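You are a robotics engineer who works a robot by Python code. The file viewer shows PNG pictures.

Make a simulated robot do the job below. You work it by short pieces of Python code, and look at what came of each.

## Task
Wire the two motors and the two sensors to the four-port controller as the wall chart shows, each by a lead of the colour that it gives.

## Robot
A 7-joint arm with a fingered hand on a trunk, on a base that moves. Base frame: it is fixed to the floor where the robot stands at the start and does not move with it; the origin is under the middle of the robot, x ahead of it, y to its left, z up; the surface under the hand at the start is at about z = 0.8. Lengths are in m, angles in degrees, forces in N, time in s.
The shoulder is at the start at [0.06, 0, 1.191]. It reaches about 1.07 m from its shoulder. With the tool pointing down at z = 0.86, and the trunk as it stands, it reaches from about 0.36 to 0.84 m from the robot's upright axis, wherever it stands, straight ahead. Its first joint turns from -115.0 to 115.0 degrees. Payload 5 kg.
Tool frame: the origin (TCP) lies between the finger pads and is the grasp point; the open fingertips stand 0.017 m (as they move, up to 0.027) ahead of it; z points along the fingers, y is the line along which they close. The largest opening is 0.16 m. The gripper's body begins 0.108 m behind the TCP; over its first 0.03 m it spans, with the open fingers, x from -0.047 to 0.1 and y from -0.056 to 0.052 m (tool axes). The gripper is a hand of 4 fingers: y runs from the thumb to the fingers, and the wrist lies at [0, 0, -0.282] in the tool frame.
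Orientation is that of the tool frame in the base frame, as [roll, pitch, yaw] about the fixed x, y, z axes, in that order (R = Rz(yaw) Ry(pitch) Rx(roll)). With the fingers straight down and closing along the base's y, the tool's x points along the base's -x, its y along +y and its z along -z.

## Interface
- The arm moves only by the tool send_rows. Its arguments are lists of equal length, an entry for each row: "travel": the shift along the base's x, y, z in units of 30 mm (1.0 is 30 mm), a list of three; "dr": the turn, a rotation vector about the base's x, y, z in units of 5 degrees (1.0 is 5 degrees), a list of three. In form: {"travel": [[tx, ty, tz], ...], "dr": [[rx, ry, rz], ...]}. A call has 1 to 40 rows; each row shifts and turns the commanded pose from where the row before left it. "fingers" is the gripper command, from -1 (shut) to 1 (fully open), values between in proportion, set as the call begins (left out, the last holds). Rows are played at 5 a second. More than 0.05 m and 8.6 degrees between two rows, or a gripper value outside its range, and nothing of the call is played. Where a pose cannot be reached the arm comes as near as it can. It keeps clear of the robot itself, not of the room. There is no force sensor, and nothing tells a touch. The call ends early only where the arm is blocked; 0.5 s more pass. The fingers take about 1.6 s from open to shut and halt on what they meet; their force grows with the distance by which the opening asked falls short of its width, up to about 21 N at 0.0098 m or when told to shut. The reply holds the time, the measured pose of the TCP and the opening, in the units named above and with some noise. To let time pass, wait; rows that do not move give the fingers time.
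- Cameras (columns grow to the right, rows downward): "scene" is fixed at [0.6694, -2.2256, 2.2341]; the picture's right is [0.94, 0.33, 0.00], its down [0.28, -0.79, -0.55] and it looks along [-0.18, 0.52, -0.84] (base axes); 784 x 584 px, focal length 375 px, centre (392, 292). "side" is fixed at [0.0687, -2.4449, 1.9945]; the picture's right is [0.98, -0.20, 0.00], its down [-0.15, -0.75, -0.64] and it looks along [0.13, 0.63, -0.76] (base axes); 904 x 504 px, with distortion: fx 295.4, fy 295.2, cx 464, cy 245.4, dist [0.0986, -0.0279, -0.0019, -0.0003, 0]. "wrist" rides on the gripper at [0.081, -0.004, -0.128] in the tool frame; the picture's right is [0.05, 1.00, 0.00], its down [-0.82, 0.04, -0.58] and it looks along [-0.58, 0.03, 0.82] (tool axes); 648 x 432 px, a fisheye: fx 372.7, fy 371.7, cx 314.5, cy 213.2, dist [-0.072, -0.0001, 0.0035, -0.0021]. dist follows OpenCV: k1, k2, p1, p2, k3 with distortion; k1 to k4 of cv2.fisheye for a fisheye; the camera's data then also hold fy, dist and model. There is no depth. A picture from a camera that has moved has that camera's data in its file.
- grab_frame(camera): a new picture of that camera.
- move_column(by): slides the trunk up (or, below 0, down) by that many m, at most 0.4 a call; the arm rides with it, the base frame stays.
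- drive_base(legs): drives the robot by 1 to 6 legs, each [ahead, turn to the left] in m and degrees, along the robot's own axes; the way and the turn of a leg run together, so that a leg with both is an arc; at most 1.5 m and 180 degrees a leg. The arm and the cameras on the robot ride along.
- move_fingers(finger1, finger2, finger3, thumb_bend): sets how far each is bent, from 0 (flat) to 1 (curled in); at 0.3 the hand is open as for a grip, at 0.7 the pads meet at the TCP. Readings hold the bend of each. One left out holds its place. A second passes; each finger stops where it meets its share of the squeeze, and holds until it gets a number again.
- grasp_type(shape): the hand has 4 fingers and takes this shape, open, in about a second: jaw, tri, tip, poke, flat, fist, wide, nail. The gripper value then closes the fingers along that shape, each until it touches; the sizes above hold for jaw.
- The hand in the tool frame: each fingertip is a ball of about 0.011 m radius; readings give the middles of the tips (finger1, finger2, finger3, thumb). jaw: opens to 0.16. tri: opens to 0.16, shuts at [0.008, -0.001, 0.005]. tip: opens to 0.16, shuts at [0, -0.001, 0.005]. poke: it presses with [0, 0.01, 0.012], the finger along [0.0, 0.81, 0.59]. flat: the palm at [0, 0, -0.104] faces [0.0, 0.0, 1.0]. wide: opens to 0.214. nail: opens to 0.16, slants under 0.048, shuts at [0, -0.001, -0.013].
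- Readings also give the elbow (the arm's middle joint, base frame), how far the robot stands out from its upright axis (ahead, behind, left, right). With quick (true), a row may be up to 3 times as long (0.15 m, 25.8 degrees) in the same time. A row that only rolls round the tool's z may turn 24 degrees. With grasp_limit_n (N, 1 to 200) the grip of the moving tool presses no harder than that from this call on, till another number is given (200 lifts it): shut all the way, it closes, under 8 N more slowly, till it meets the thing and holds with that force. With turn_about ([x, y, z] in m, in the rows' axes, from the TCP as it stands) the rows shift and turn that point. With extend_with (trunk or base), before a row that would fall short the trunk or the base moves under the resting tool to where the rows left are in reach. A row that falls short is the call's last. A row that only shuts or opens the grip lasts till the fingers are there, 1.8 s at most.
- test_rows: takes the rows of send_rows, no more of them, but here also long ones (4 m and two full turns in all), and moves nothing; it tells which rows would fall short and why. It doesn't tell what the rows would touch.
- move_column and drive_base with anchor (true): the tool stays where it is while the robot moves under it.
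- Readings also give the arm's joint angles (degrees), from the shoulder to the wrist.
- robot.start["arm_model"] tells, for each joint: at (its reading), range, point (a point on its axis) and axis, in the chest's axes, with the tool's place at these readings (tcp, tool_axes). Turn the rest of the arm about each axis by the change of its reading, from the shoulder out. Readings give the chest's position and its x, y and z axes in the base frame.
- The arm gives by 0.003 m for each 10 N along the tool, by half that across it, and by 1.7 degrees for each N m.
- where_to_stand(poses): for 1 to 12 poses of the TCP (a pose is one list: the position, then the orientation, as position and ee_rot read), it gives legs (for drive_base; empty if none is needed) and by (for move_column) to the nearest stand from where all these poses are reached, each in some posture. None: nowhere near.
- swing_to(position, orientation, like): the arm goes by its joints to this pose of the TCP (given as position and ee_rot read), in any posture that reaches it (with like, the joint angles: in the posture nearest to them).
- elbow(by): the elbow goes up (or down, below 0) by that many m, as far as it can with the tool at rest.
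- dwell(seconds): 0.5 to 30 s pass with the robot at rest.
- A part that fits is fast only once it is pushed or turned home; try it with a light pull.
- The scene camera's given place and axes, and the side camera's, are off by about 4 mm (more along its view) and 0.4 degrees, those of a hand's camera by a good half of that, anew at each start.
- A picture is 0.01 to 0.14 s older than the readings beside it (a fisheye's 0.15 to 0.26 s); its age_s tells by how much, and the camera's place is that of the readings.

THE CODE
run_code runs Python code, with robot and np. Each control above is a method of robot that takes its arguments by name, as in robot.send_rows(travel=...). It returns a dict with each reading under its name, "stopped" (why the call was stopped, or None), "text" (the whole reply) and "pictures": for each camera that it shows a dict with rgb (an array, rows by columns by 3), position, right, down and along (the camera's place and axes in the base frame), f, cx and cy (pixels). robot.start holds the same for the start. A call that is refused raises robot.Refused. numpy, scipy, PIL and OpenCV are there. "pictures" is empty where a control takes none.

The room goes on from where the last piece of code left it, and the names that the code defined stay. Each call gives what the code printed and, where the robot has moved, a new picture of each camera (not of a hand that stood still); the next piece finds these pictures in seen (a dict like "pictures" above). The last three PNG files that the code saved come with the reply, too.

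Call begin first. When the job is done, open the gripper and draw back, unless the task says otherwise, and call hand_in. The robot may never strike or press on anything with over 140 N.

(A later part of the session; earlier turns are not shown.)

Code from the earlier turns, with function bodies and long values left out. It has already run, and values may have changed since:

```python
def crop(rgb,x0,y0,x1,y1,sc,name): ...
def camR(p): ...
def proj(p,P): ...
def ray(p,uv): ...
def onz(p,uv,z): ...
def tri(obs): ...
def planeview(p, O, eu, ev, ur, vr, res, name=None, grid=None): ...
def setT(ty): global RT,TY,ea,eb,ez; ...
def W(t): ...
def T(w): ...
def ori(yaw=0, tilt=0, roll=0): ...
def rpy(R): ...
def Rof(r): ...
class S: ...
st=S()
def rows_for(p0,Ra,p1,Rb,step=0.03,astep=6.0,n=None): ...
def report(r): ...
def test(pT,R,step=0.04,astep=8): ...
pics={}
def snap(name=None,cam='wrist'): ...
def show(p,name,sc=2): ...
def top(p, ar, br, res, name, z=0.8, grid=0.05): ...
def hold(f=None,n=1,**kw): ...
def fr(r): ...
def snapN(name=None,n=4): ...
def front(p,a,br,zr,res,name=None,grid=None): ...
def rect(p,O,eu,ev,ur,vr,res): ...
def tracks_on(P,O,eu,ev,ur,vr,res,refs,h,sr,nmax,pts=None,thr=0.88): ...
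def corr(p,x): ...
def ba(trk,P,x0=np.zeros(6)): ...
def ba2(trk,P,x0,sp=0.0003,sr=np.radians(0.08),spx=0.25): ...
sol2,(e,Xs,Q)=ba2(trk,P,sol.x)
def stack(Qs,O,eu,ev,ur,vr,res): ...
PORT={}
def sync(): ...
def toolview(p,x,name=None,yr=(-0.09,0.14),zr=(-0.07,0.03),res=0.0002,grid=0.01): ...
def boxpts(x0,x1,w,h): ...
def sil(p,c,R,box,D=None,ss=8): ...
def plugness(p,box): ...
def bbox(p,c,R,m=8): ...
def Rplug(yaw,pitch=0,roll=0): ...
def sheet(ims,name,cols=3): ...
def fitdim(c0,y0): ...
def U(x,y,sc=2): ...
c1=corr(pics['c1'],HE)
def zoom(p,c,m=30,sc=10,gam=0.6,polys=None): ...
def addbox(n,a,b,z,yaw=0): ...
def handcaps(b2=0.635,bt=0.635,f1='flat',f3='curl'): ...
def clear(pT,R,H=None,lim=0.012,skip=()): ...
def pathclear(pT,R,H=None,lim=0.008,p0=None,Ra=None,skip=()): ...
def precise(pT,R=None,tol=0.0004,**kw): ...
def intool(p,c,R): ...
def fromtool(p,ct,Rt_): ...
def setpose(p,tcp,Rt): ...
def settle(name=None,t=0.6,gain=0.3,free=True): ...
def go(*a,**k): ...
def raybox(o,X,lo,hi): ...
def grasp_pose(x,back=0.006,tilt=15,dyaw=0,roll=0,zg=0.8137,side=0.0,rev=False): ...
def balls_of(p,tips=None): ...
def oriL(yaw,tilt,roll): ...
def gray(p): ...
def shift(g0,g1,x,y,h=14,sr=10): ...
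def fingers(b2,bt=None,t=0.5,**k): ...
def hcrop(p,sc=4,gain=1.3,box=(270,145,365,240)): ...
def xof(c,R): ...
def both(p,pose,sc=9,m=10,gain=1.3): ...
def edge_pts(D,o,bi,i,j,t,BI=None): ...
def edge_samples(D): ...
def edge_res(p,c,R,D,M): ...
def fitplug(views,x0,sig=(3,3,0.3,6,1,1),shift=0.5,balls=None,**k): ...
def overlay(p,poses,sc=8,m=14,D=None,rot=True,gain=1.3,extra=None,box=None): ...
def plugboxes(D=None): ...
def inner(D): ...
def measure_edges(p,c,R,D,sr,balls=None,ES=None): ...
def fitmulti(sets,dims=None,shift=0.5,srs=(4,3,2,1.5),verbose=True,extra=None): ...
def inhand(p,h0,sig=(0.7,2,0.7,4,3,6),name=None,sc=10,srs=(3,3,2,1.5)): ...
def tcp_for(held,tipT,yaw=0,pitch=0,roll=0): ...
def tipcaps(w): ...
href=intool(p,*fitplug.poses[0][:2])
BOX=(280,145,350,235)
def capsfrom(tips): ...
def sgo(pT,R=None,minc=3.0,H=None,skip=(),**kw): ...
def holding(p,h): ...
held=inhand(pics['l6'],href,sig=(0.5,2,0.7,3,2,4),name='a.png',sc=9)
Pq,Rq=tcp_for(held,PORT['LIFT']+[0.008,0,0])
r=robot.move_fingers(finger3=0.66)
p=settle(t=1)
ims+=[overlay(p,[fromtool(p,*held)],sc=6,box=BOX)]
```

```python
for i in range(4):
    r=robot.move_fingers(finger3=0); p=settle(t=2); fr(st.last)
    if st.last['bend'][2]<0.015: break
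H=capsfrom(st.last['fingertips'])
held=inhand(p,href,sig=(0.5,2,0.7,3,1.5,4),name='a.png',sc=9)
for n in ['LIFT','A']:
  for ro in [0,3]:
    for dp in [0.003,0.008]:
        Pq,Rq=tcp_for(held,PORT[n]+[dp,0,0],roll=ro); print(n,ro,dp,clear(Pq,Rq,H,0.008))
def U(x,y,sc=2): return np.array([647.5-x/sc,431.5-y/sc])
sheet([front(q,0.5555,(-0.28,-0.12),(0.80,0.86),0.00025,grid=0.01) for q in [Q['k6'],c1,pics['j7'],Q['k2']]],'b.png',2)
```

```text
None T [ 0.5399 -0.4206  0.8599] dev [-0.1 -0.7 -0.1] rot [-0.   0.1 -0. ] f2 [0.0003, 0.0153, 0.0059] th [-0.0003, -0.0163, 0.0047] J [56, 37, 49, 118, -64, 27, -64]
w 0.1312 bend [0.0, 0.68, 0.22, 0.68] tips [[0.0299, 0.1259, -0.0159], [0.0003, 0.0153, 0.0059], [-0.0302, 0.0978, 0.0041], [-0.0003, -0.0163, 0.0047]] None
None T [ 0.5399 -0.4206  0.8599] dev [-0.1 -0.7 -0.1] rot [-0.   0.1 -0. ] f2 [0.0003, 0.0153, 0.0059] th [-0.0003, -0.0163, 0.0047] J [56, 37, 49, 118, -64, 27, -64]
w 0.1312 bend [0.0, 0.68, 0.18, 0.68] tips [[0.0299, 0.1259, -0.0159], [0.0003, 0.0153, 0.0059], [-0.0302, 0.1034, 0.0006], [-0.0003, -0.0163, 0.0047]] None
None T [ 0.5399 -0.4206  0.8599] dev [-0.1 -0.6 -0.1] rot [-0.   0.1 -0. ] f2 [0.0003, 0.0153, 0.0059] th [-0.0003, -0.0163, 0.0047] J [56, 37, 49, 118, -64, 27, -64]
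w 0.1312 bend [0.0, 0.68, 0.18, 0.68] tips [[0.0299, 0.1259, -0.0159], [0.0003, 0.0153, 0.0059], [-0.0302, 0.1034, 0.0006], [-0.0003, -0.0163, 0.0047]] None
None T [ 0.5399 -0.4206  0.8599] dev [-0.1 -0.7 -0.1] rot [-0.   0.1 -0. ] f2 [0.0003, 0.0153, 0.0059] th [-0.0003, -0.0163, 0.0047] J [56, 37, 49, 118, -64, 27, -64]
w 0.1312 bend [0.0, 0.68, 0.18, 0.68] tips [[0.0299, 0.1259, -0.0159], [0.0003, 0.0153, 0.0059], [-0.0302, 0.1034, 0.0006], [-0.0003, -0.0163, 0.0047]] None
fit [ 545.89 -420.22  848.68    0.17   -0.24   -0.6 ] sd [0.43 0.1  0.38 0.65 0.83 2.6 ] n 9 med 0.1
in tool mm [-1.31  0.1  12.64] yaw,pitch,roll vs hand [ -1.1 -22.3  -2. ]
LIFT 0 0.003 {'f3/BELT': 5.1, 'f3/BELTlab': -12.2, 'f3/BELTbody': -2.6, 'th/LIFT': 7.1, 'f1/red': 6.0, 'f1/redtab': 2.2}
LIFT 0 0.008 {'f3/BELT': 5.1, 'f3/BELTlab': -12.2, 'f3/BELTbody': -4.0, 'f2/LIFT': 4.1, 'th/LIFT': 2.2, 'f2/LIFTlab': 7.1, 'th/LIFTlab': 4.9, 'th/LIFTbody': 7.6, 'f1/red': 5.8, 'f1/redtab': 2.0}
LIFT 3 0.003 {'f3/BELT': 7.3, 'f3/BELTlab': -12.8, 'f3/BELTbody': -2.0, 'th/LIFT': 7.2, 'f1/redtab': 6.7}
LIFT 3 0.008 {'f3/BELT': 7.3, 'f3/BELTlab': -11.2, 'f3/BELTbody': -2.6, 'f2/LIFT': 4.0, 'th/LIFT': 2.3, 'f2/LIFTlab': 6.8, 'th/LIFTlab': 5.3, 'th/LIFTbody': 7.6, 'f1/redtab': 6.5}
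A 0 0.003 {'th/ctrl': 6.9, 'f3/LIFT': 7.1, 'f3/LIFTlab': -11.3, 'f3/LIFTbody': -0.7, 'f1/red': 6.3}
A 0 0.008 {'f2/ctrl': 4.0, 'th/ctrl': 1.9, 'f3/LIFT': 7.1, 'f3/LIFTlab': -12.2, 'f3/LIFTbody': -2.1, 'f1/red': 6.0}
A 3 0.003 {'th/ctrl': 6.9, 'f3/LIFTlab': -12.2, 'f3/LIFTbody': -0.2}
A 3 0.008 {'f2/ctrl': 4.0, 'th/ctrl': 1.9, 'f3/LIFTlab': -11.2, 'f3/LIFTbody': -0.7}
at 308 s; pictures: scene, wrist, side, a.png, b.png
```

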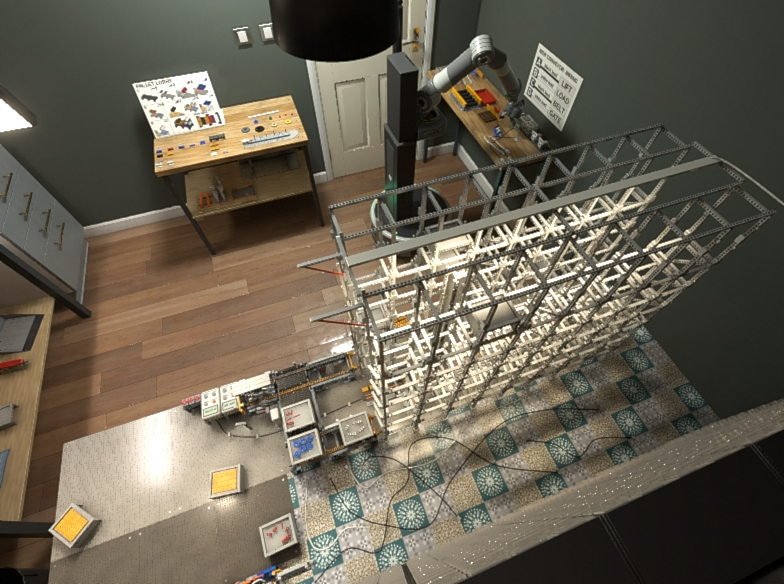

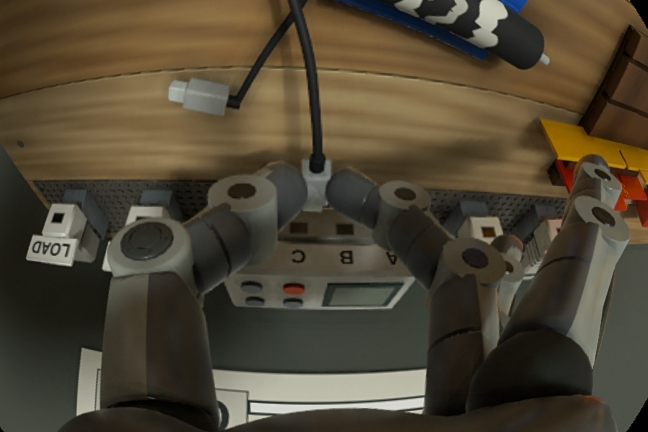

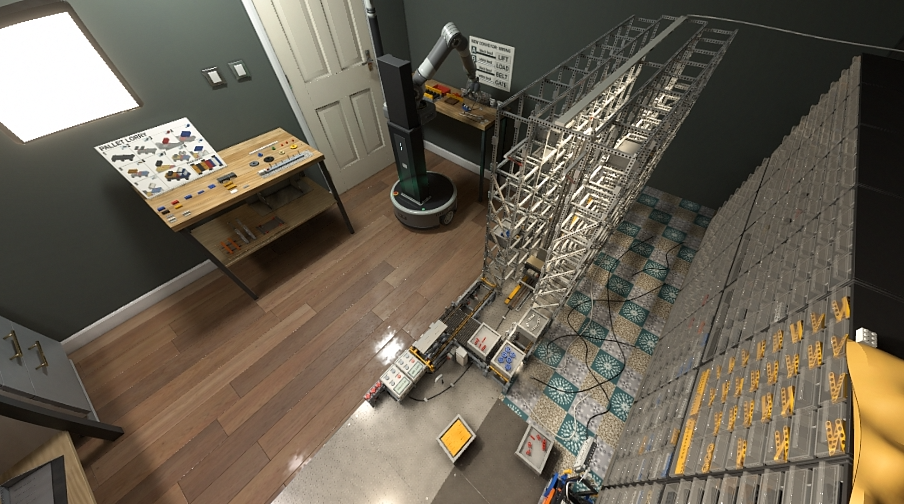

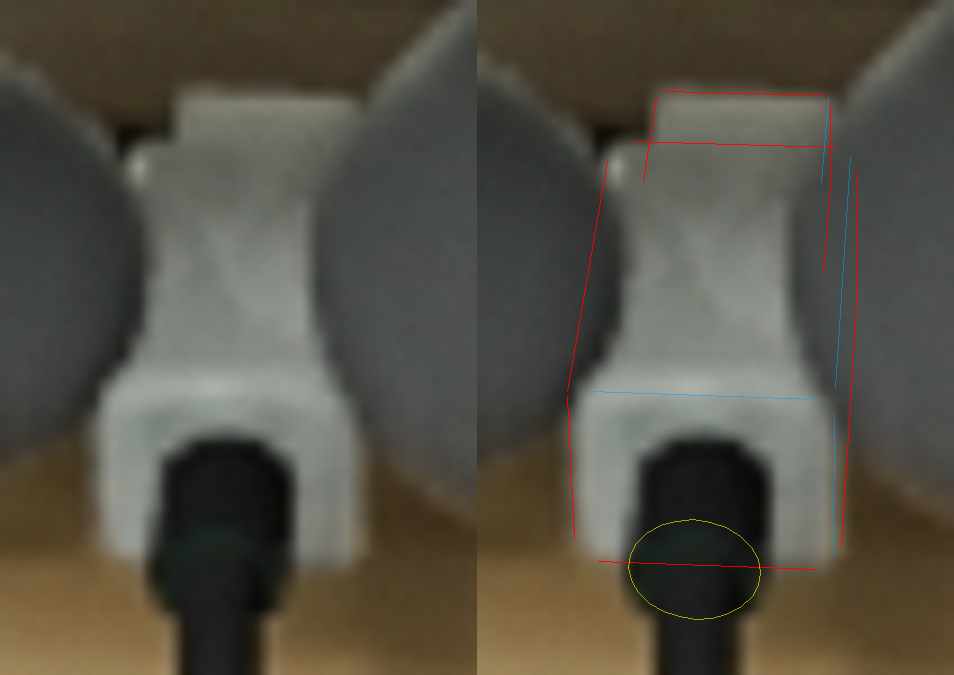

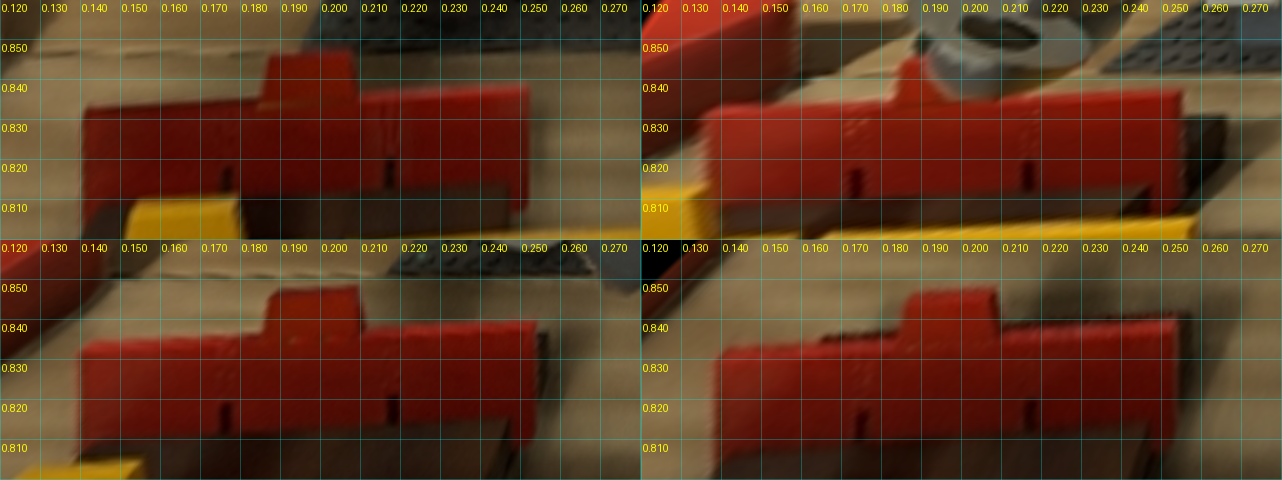

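```python
for kw in [dict(finger3=0.02),dict(finger3=0.0,finger1=0.0),dict(finger1=0.0),dict(finger1=0.02)]:
    r=robot.move_fingers(**kw); fr(r); r=robot.dwell(seconds=3); st.last=r; print(kw,end=' '); fr(r)
    if r['bend'][2]<0.03: break
print(r['text'])
```

```text
w 0.1312 bend [0.0, 0.68, 0.18, 0.68] tips [[0.0299, 0.1259, -0.0159], [0.0003, 0.0153, 0.0059], [-0.0302, 0.1034, 0.0006], [-0.0003, -0.0163, 0.0047]] None
{'finger3': 0.02} w 0.1312 bend [0.0, 0.68, 0.18, 0.68] tips [[0.0299, 0.1259, -0.0159], [0.0003, 0.0153, 0.0059], [-0.0302, 0.1034, 0.0006], [-0.0003, -0.0163, 0.0047]] None
w 0.1312 bend [0.0, 0.68, 0.18, 0.68] tips [[0.0299, 0.1259, -0.0159], [0.0003, 0.0153, 0.0059], [-0.0302, 0.1034, 0.0006], [-0.0003, -0.0163, 0.0047]] None
{'finger3': 0.0, 'finger1': 0.0} w 0.1312 bend [0.0, 0.68, 0.18, 0.68] tips [[0.0299, 0.1259, -0.0159], [0.0003, 0.0153, 0.0059], [-0.0302, 0.1034, 0.0006], [-0.0003, -0.0163, 0.0047]] None
w 0.1312 bend [0.0, 0.68, 0.18, 0.68] tips [[0.0299, 0.1259, -0.0159], [0.0003, 0.0153, 0.0059], [-0.0302, 0.1034, 0.0006], [-0.0003, -0.0163, 0.0047]] None
{'finger1': 0.0} w 0.1312 bend [0.0, 0.68, 0.18, 0.68] tips [[0.0299, 0.1259, -0.0159], [0.0003, 0.0153, 0.0059], [-0.0302, 0.1034, 0.0006], [-0.0003, -0.0163, 0.0047]] None
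w 0.1282 bend [0.03, 0.68, 0.18, 0.68] tips [[0.0301, 0.1226, -0.0134], [0.0003, 0.0153, 0.0059], [-0.0302, 0.1034, 0.0006], [-0.0003, -0.0163, 0.0047]] None
{'finger1': 0.02} w 0.1292 bend [0.03, 0.68, 0.18, 0.68] tips [[0.0302, 0.1237, -0.0148], [0.0003, 0.0153, 0.0059], [-0.0302, 0.1034, 0.0006], [-0.0003, -0.0163, 0.0047]] None
clock: 323.6
position: [0.6845, 0.0162, 0.8602]
ee_rot: [178.9, 22.1, -140.0]
grip_width: 0.1292
shape: fingers
bend: [0.03, 0.68, 0.18, 0.68]
fingertips: [[0.0302, 0.1237, -0.0148], [0.0003, 0.0153, 0.0059], [-0.0302, 0.1034, 0.0006], [-0.0003, -0.0163, 0.0047]]
joint angles: [56.2, 37.1, 49.3, 117.9, -64.1, 27.0, -63.8]
elbow: [0.437, -0.2955, 1.383]
trunk travel left (down, up): [-0.7, 0.29]
robot x, y, heading: [0.1387, -0.299, 41.0]
stands out: [0.663, 0.302, 0.345, 0.345]
chest position: [0.1376, -0.298, 1.0912]
chest axes: [[0.7577, 0.6526, -0.0001], [-0.6526, 0.7577, 0.0], [0.0001, 0.0, 1.0]]
at 324 s; pictures: scene, wrist, side
```

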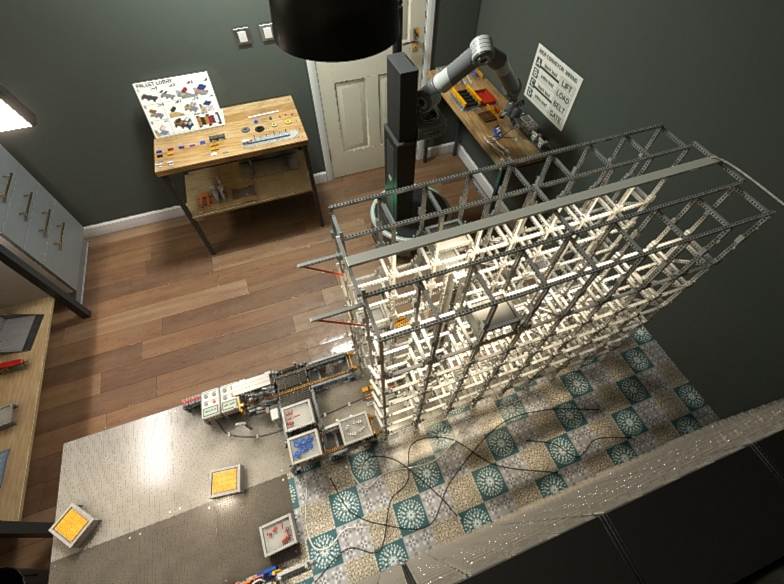

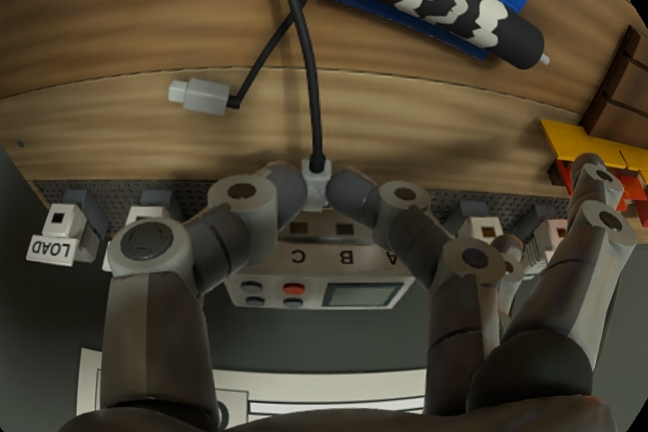

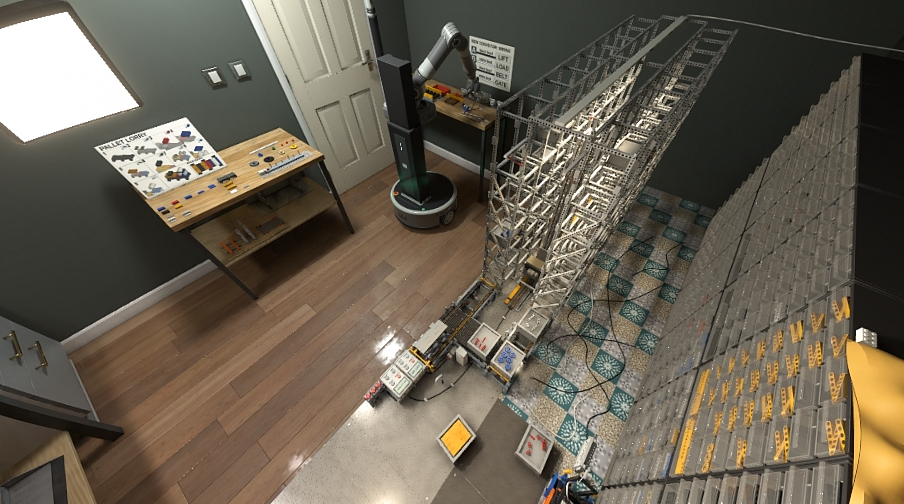

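```python
ims=[]
r=robot.move_fingers(finger1=0.0,finger3=0.55)
for i in range(5):
    r=robot.dwell(seconds=2); st.last=r; fr(r)
p=settle(); ims+=[overlay(p,[fromtool(p,*held)],sc=6,box=BOX)]; show(p,'b.png',1.5)
```

```text
w 0.127 bend [0.04, 0.68, 0.31, 0.68] tips [[0.0299, 0.1219, -0.0128], [0.0003, 0.0153, 0.0059], [-0.0301, 0.0884, 0.0084], [-0.0003, -0.0163, 0.0047]] None
w 0.127 bend [0.04, 0.68, 0.31, 0.68] tips [[0.0299, 0.1219, -0.0128], [0.0003, 0.0153, 0.0059], [-0.0301, 0.0884, 0.0084], [-0.0003, -0.0163, 0.0047]] None
w 0.127 bend [0.04, 0.68, 0.31, 0.68] tips [[0.0299, 0.1219, -0.0128], [0.0003, 0.0153, 0.0059], [-0.0301, 0.0884, 0.0084], [-0.0003, -0.0163, 0.0047]] None
w 0.127 bend [0.04, 0.68, 0.31, 0.68] tips [[0.0299, 0.1219, -0.0128], [0.0003, 0.0153, 0.0059], [-0.0301, 0.0884, 0.0084], [-0.0003, -0.0163, 0.0047]] None
w 0.127 bend [0.04, 0.68, 0.31, 0.68] tips [[0.0299, 0.1219, -0.0128], [0.0003, 0.0153, 0.0059], [-0.0301, 0.0884, 0.0084], [-0.0003, -0.0163, 0.0047]] None
None T [ 0.5399 -0.4206  0.8599] dev [-0.1 -0.7 -0.1] rot [-0.   0.1 -0. ] f2 [0.0003, 0.0153, 0.0059] th [-0.0003, -0.0163, 0.0047] J [56, 37, 49, 118, -64, 27, -64]
at 335 s; pictures: scene, wrist, side, b.png
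```

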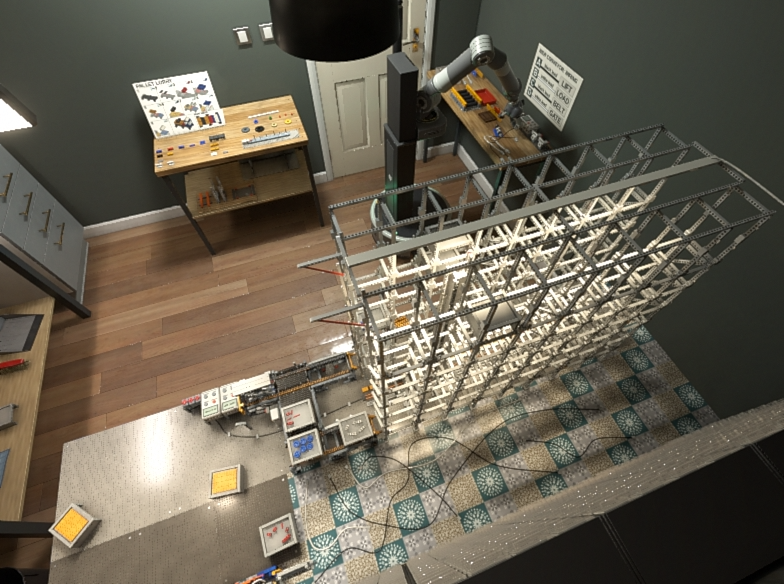

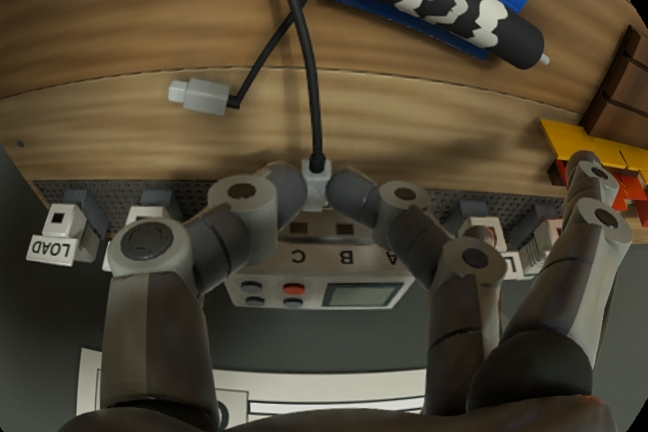

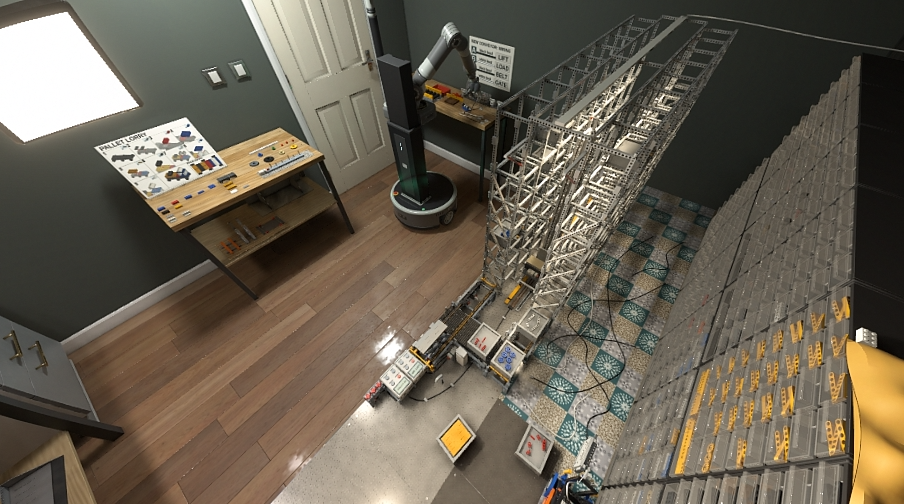

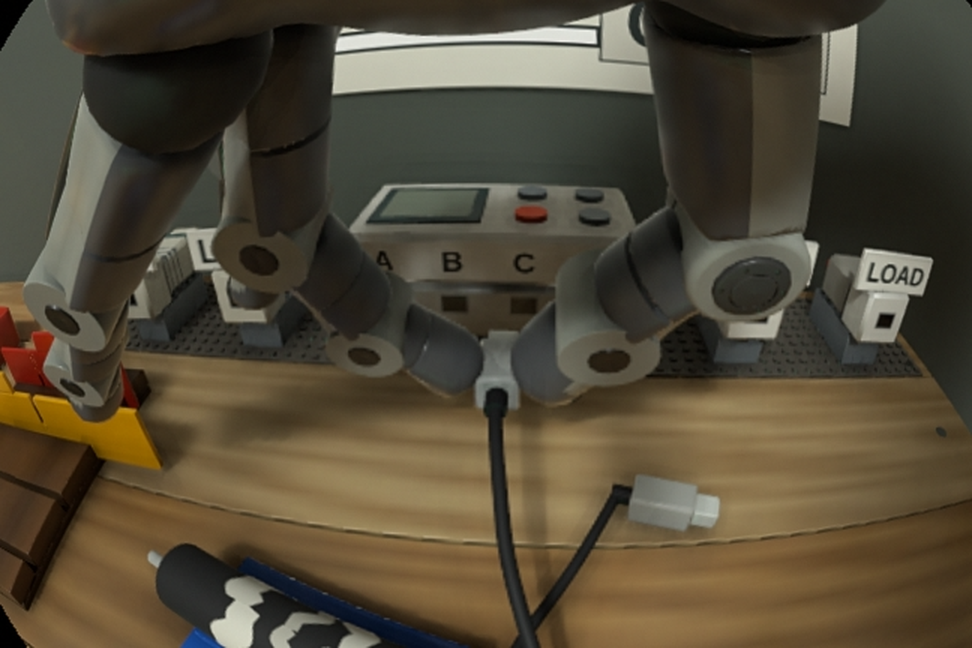

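```python
ims=[]
for i in range(8):
    r=robot.move_fingers(finger3=1.0); st.last=r; fr(r)
    if r['fingertips'][2][1]<0.035: break
p=settle(); fr(st.last); ims+=[overlay(p,[fromtool(p,*held)],sc=6,box=BOX)]; sheet(ims,'a.png',1)
```

```text
w 0.127 bend [0.04, 0.68, 0.39, 0.68] tips [[0.0299, 0.1219, -0.0128], [0.0003, 0.0153, 0.0059], [-0.0306, 0.0706, 0.0141], [-0.0003, -0.0163, 0.0047]] None
w 0.127 bend [0.04, 0.68, 0.48, 0.68] tips [[0.0299, 0.1219, -0.0128], [0.0003, 0.0153, 0.0059], [-0.0299, 0.0499, 0.0176], [-0.0003, -0.0163, 0.0047]] None
w 0.1269 bend [0.04, 0.68, 0.58, 0.68] tips [[0.0299, 0.1219, -0.0128], [0.0003, 0.0153, 0.0059], [-0.0291, 0.0304, 0.0156], [0.0003, -0.0149, 0.0036]] None
None T [ 0.5399 -0.4206  0.8599] dev [-0.1 -0.6 -0.1] rot [-0.   0.1 -0. ] f2 [0.0003, 0.0153, 0.0059] th [0.0003, -0.0149, 0.0036] J [56, 37, 49, 118, -64, 27, -64]
w 0.1269 bend [0.04, 0.68, 0.59, 0.68] tips [[0.0299, 0.1219, -0.0128], [0.0003, 0.0153, 0.0059], [-0.0304, 0.0285, 0.0151], [0.0003, -0.0149, 0.0036]] None
at 340 s; pictures: scene, wrist, side, a.png
```

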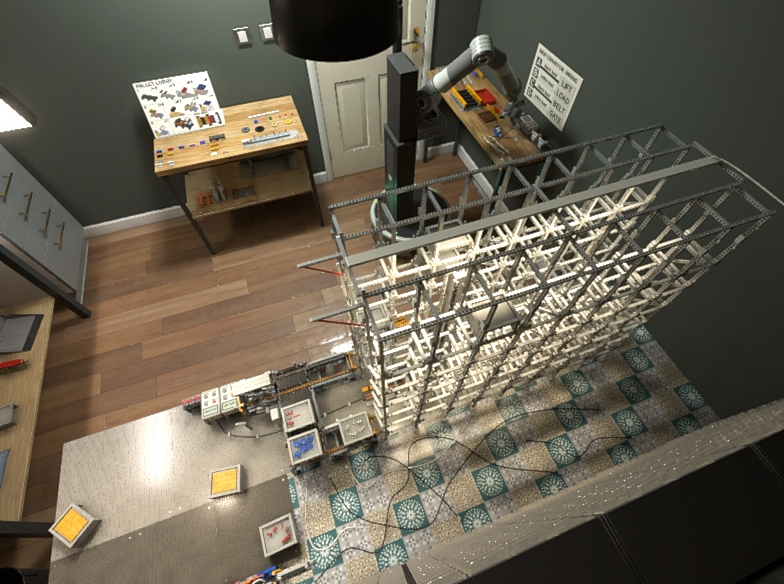

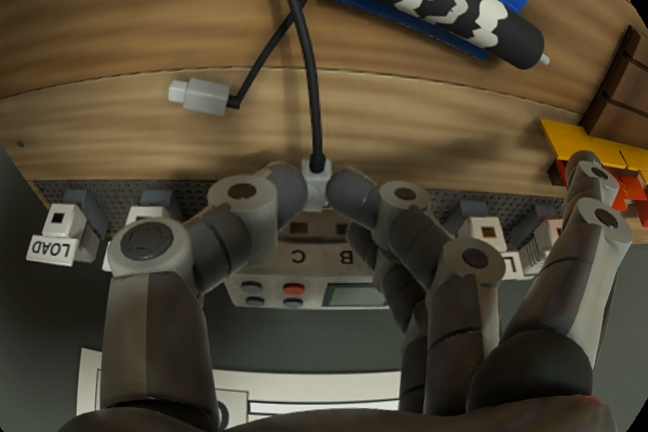

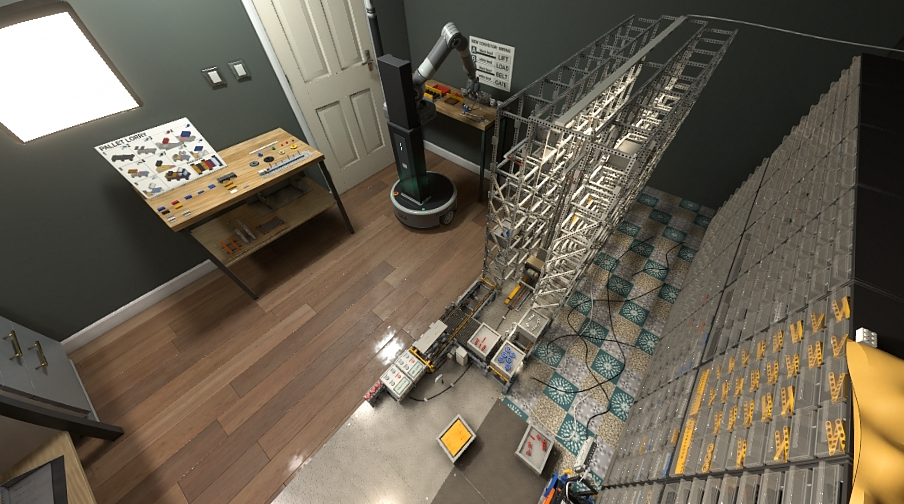

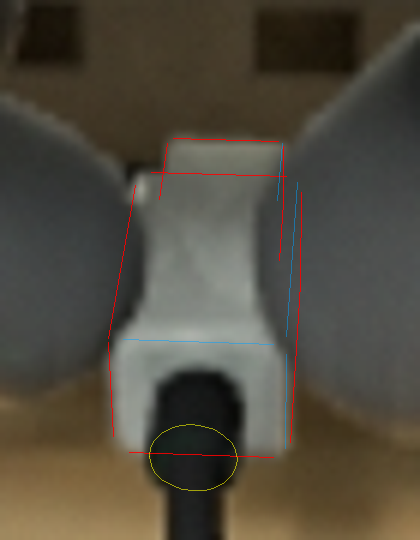

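```python
ims=[]
for i in range(10):
    r=robot.move_fingers(finger3=1.0); st.last=r; fr(r)
    if i<3: p=snap(); ims.append(hcrop(p,4,box=(260,145,370,270)))
    if r['bend'][2]>0.985: break
p=settle(t=2); fr(st.last); ims+=[overlay(p,[fromtool(p,*held)],sc=6,box=BOX)]; sheet(ims,'a.png',4)
```

```text
w 0.1269 bend [0.04, 0.68, 0.68, 0.68] tips [[0.0299, 0.1219, -0.0128], [0.0003, 0.0153, 0.0059], [-0.0302, 0.0098, 0.0106], [0.0003, -0.0149, 0.0036]] None
w 0.1269 bend [0.04, 0.68, 0.75, 0.68] tips [[0.0299, 0.1219, -0.0128], [0.0003, 0.0153, 0.0059], [-0.0294, -0.0054, 0.0037], [0.0003, -0.0149, 0.0036]] None
w 0.1269 bend [0.04, 0.68, 0.79, 0.68] tips [[0.0299, 0.1219, -0.0128], [0.0003, 0.0153, 0.0059], [-0.0302, -0.0135, -0.0027], [0.0003, -0.0149, 0.0036]] None
w 0.1269 bend [0.04, 0.68, 0.81, 0.68] tips [[0.0299, 0.1219, -0.0128], [0.0003, 0.0153, 0.0059], [-0.0308, -0.016, -0.0077], [0.0003, -0.0149, 0.0036]] None
w 0.1269 bend [0.04, 0.68, 0.83, 0.68] tips [[0.0299, 0.1219, -0.0128], [0.0003, 0.0153, 0.0059], [-0.0298, -0.019, -0.0106], [0.0003, -0.0149, 0.0036]] None
w 0.1269 bend [0.04, 0.68, 0.85, 0.68] tips [[0.0299, 0.1219, -0.0128], [0.0003, 0.0153, 0.0059], [-0.0299, -0.0206, -0.0171], [0.0003, -0.0149, 0.0036]] None
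w 0.1269 bend [0.04, 0.68, 0.87, 0.68] tips [[0.0299, 0.1219, -0.0128], [0.0003, 0.0153, 0.0059], [-0.0292, -0.0229, -0.0209], [0.0003, -0.0149, 0.0036]] None
w 0.1269 bend [0.04, 0.68, 0.89, 0.68] tips [[0.0299, 0.1219, -0.0128], [0.0003, 0.0153, 0.0059], [-0.0299, -0.025, -0.0258], [0.0003, -0.0149, 0.0036]] None
w 0.1269 bend [0.04, 0.68, 0.91, 0.68] tips [[0.0299, 0.1219, -0.0128], [0.0003, 0.0153, 0.0059], [-0.0299, -0.0252, -0.0315], [0.0003, -0.0149, 0.0036]] None
w 0.1269 bend [0.04, 0.68, 0.93, 0.68] tips [[0.0299, 0.1219, -0.0128], [0.0003, 0.0153, 0.0059], [-0.0292, -0.0263, -0.0364], [0.0003, -0.0149, 0.0036]] None
None T [ 0.5399 -0.4206  0.8599] dev [-0.1 -0.7 -0.1] rot [-0.   0.1 -0. ] f2 [0.0003, 0.0153, 0.0059] th [0.0003, -0.0149, 0.0036] J [56, 37, 49, 118, -64, 27, -64]
w 0.1269 bend [0.04, 0.68, 0.93, 0.68] tips [[0.0299, 0.1219, -0.0128], [0.0003, 0.0153, 0.0059], [-0.0292, -0.0263, -0.0364], [0.0003, -0.0149, 0.0036]] None
at 351 s; pictures: scene, wrist, side, a.png
```

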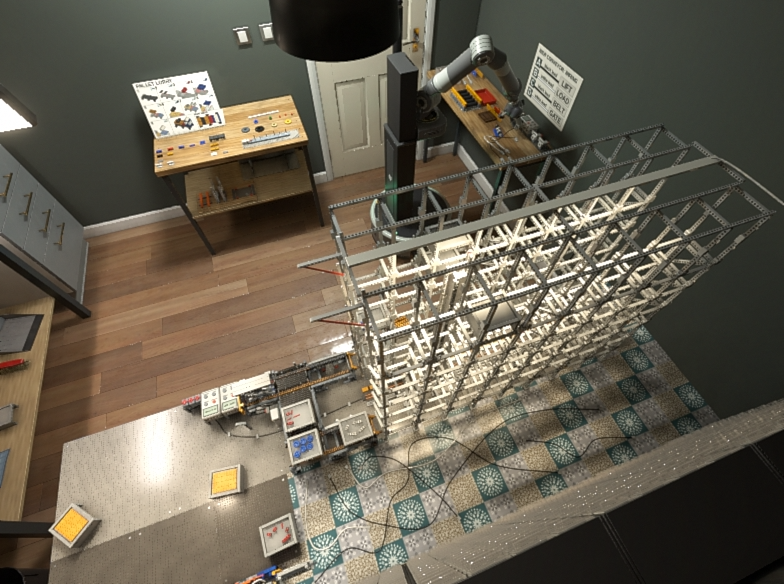

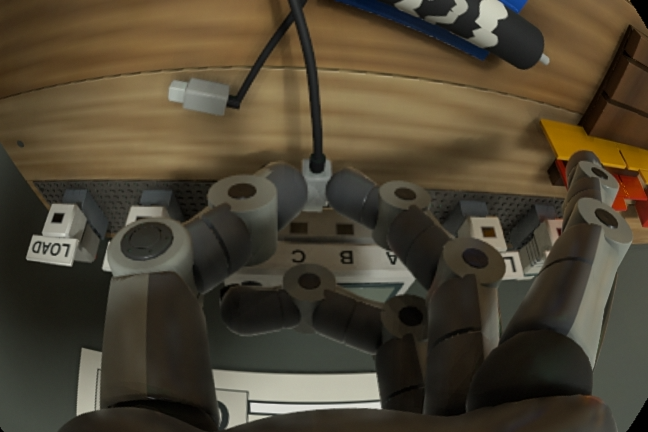

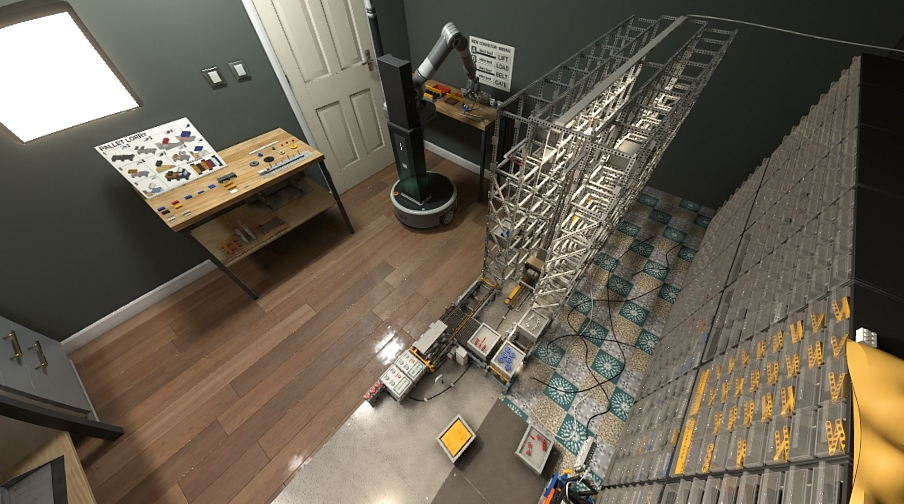

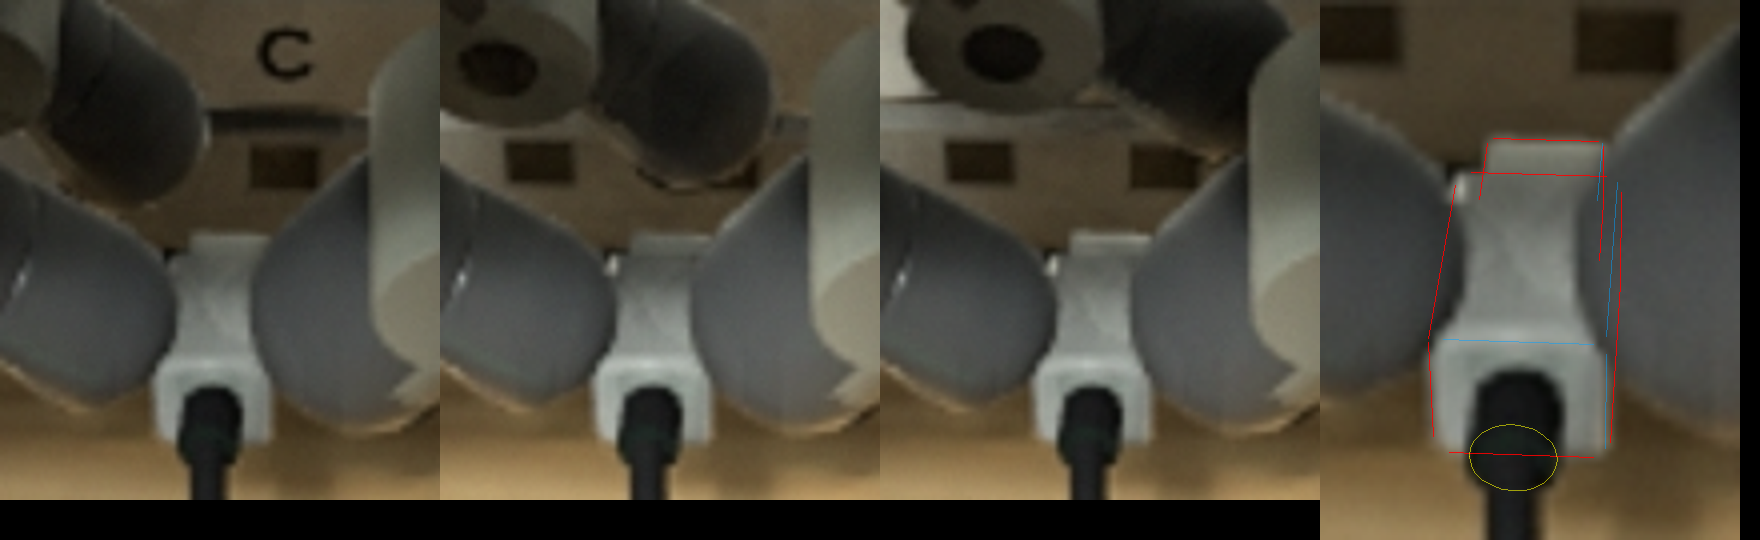

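```python
def curl3(n=30):
    for i in range(n):
        r=robot.move_fingers(finger3=1.0); st.last=r
        if r['bend'][2]>0.985: break
    fr(r)
curl3()
r=robot.move_fingers(finger1=0.0); p=settle(t=1); fr(st.last)
addbox('redtab',(0.553,0.558),(-0.21,-0.185),(0.8,0.847)); addbox('red',(0.552,0.561),(-0.254,-0.140),(0.8,0.837))
H=capsfrom(st.last['fingertips'])
for ro in [0,2,4]:
    for dp in [-0.015,0.008]:
        Pq,Rq=tcp_for(held,PORT['LIFT']+[dp,0,0],roll=ro); print(ro,dp,clear(Pq,Rq,H,0.008))
Pq,Rq=tcp_for(held,PORT['LIFT']+[-0.02,0,0.045],roll=3)
sgo([0.55,-0.41,0.90],Rq,step=0.01); sgo(Pq,step=0.008); p=settle('m0'); print(holding(p,held)); show(p,'b.png',1.5)
crop(snap(cam='scene')['rgb'],470,90,560,170,10,'c.png')
```

```text
w 0.1269 bend [0.04, 0.68, 1.0, 0.68] tips [[0.0299, 0.1219, -0.0128], [0.0003, 0.0153, 0.0059], [-0.0303, -0.0254, -0.0524], [0.0003, -0.0149, 0.0036]] None
None T [ 0.5399 -0.4206  0.8599] dev [-0.1 -0.6 -0.1] rot [-0.   0.1 -0. ] f2 [0.0003, 0.0153, 0.0059] th [0.0003, -0.0149, 0.0036] J [56, 37, 49, 118, -64, 27, -64]
w 0.1269 bend [0.04, 0.68, 1.0, 0.68] tips [[0.0299, 0.1219, -0.0128], [0.0003, 0.0153, 0.0059], [-0.03, -0.0259, -0.0527], [0.0003, -0.0149, 0.0036]] None
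0 -0.015 {'f1/yel': 3.1, 'f1/yeltab': -3.6}
0 0.008 {'f2/LIFT': 4.1, 'th/LIFT': 2.4, 'f2/LIFTlab': 7.1, 'th/LIFTlab': 5.0, 'f1/red': 2.9, 'f1/redtab': -2.1}
2 -0.015 {'f1/yel': 7.2, 'f1/yeltab': -0.2}
2 0.008 {'f2/LIFT': 4.0, 'th/LIFT': 2.5, 'f2/LIFTlab': 6.9, 'th/LIFTlab': 5.2, 'f1/red': 7.1, 'f1/redtab': 0.4}
4 -0.015 {'f1/yeltab': 3.7}
4 0.008 {'f2/LIFT': 4.0, 'th/LIFT': 2.5, 'f2/LIFTlab': 6.7, 'th/LIFTlab': 5.4, 'f1/redtab': 3.3}
m0 T [ 0.5619 -0.2976  0.8924] dev [ 1.3  0.8 -0.1] rot [-0.3 -0.2  0. ] f2 [0.0003, 0.0071, 0.0023] th [0.0005, -0.0128, 0.0035] J [44, 35, 52, 116, -62, 31, -54]
[93.   87.64 72.76]
at 362 s; pictures: scene, wrist, side, b.png, c.png
```

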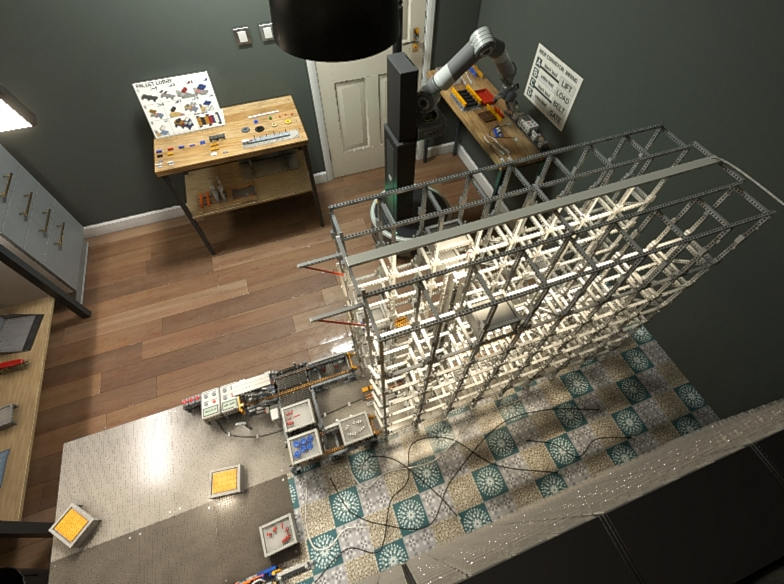

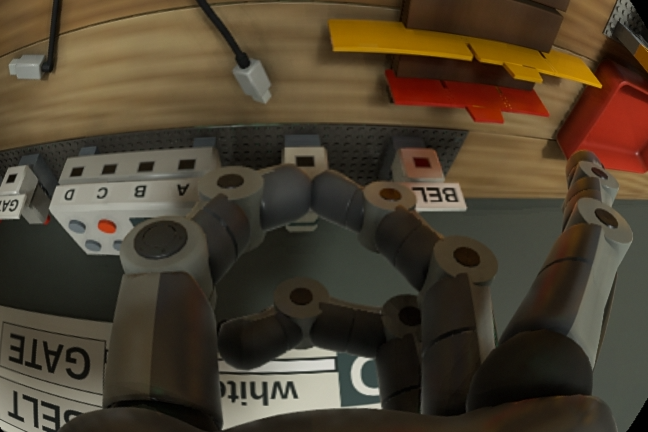

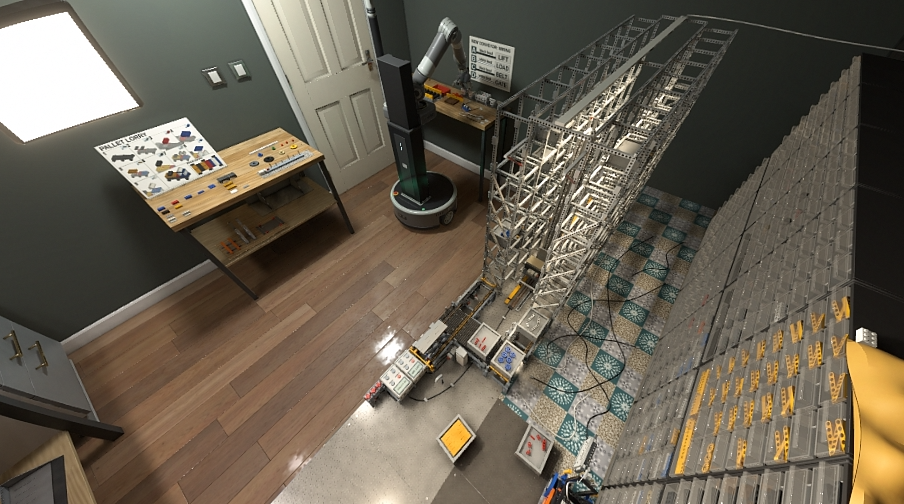

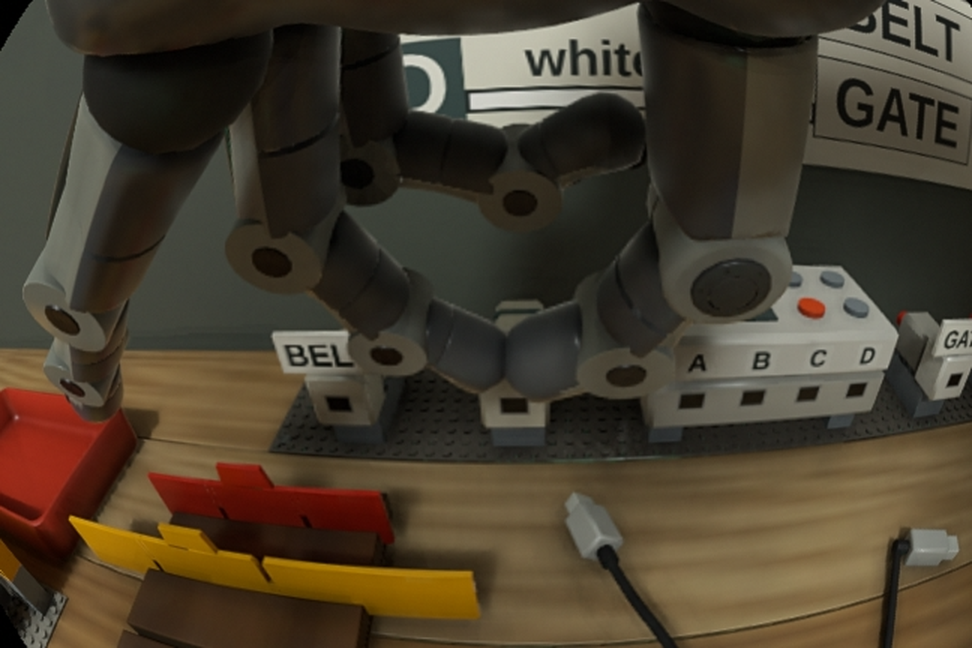

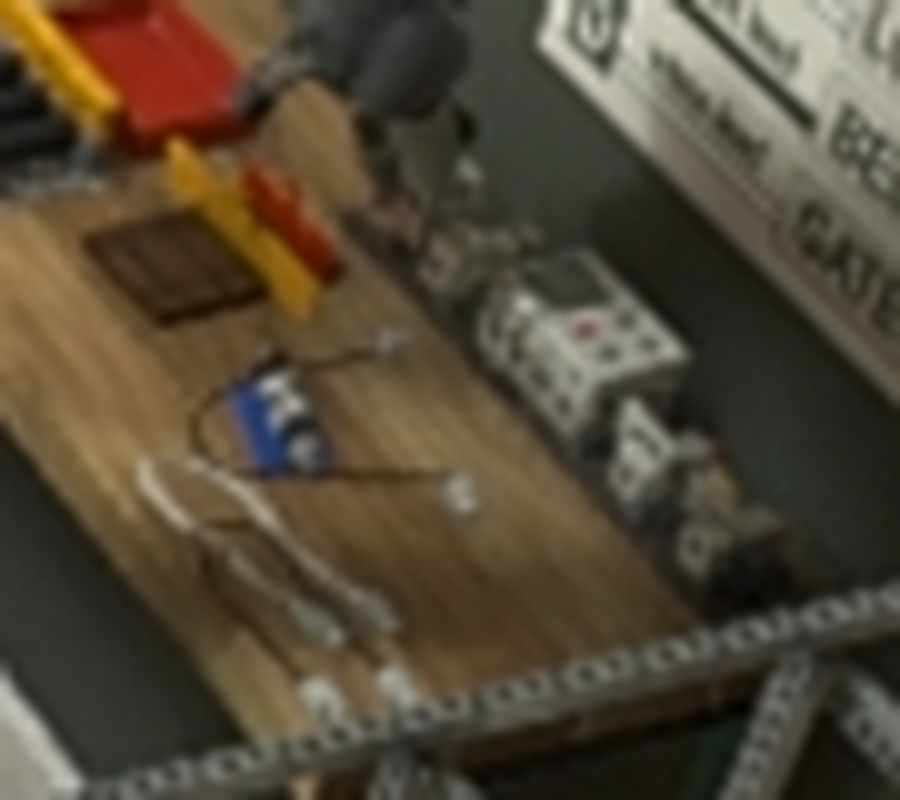

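```python
sgo([0.50,-0.36,0.97],ori(0,5))
r=robot.grasp_type(shape='tip'); r=hold(1,2)
sgo([0.42,-0.42,1.0],ori(0,-15)); p=settle('m1'); top(p,(0.32,0.64),(-0.67,-0.22),0.00036,'a.png',z=0.808,grid=0.05)
```

```text
m1 T [ 0.42   -0.4188  1.    ] dev [ 0.1  2.4 -0.1] rot [-0.1 -0.1  0.3] f2 [-0.0011, 0.0903, 0.0056] th [0.0005, -0.0927, 0.0045] J [57, 31, 58, 102, -54, 94, -108]
at 367 s; pictures: scene, wrist, side, a.png
```

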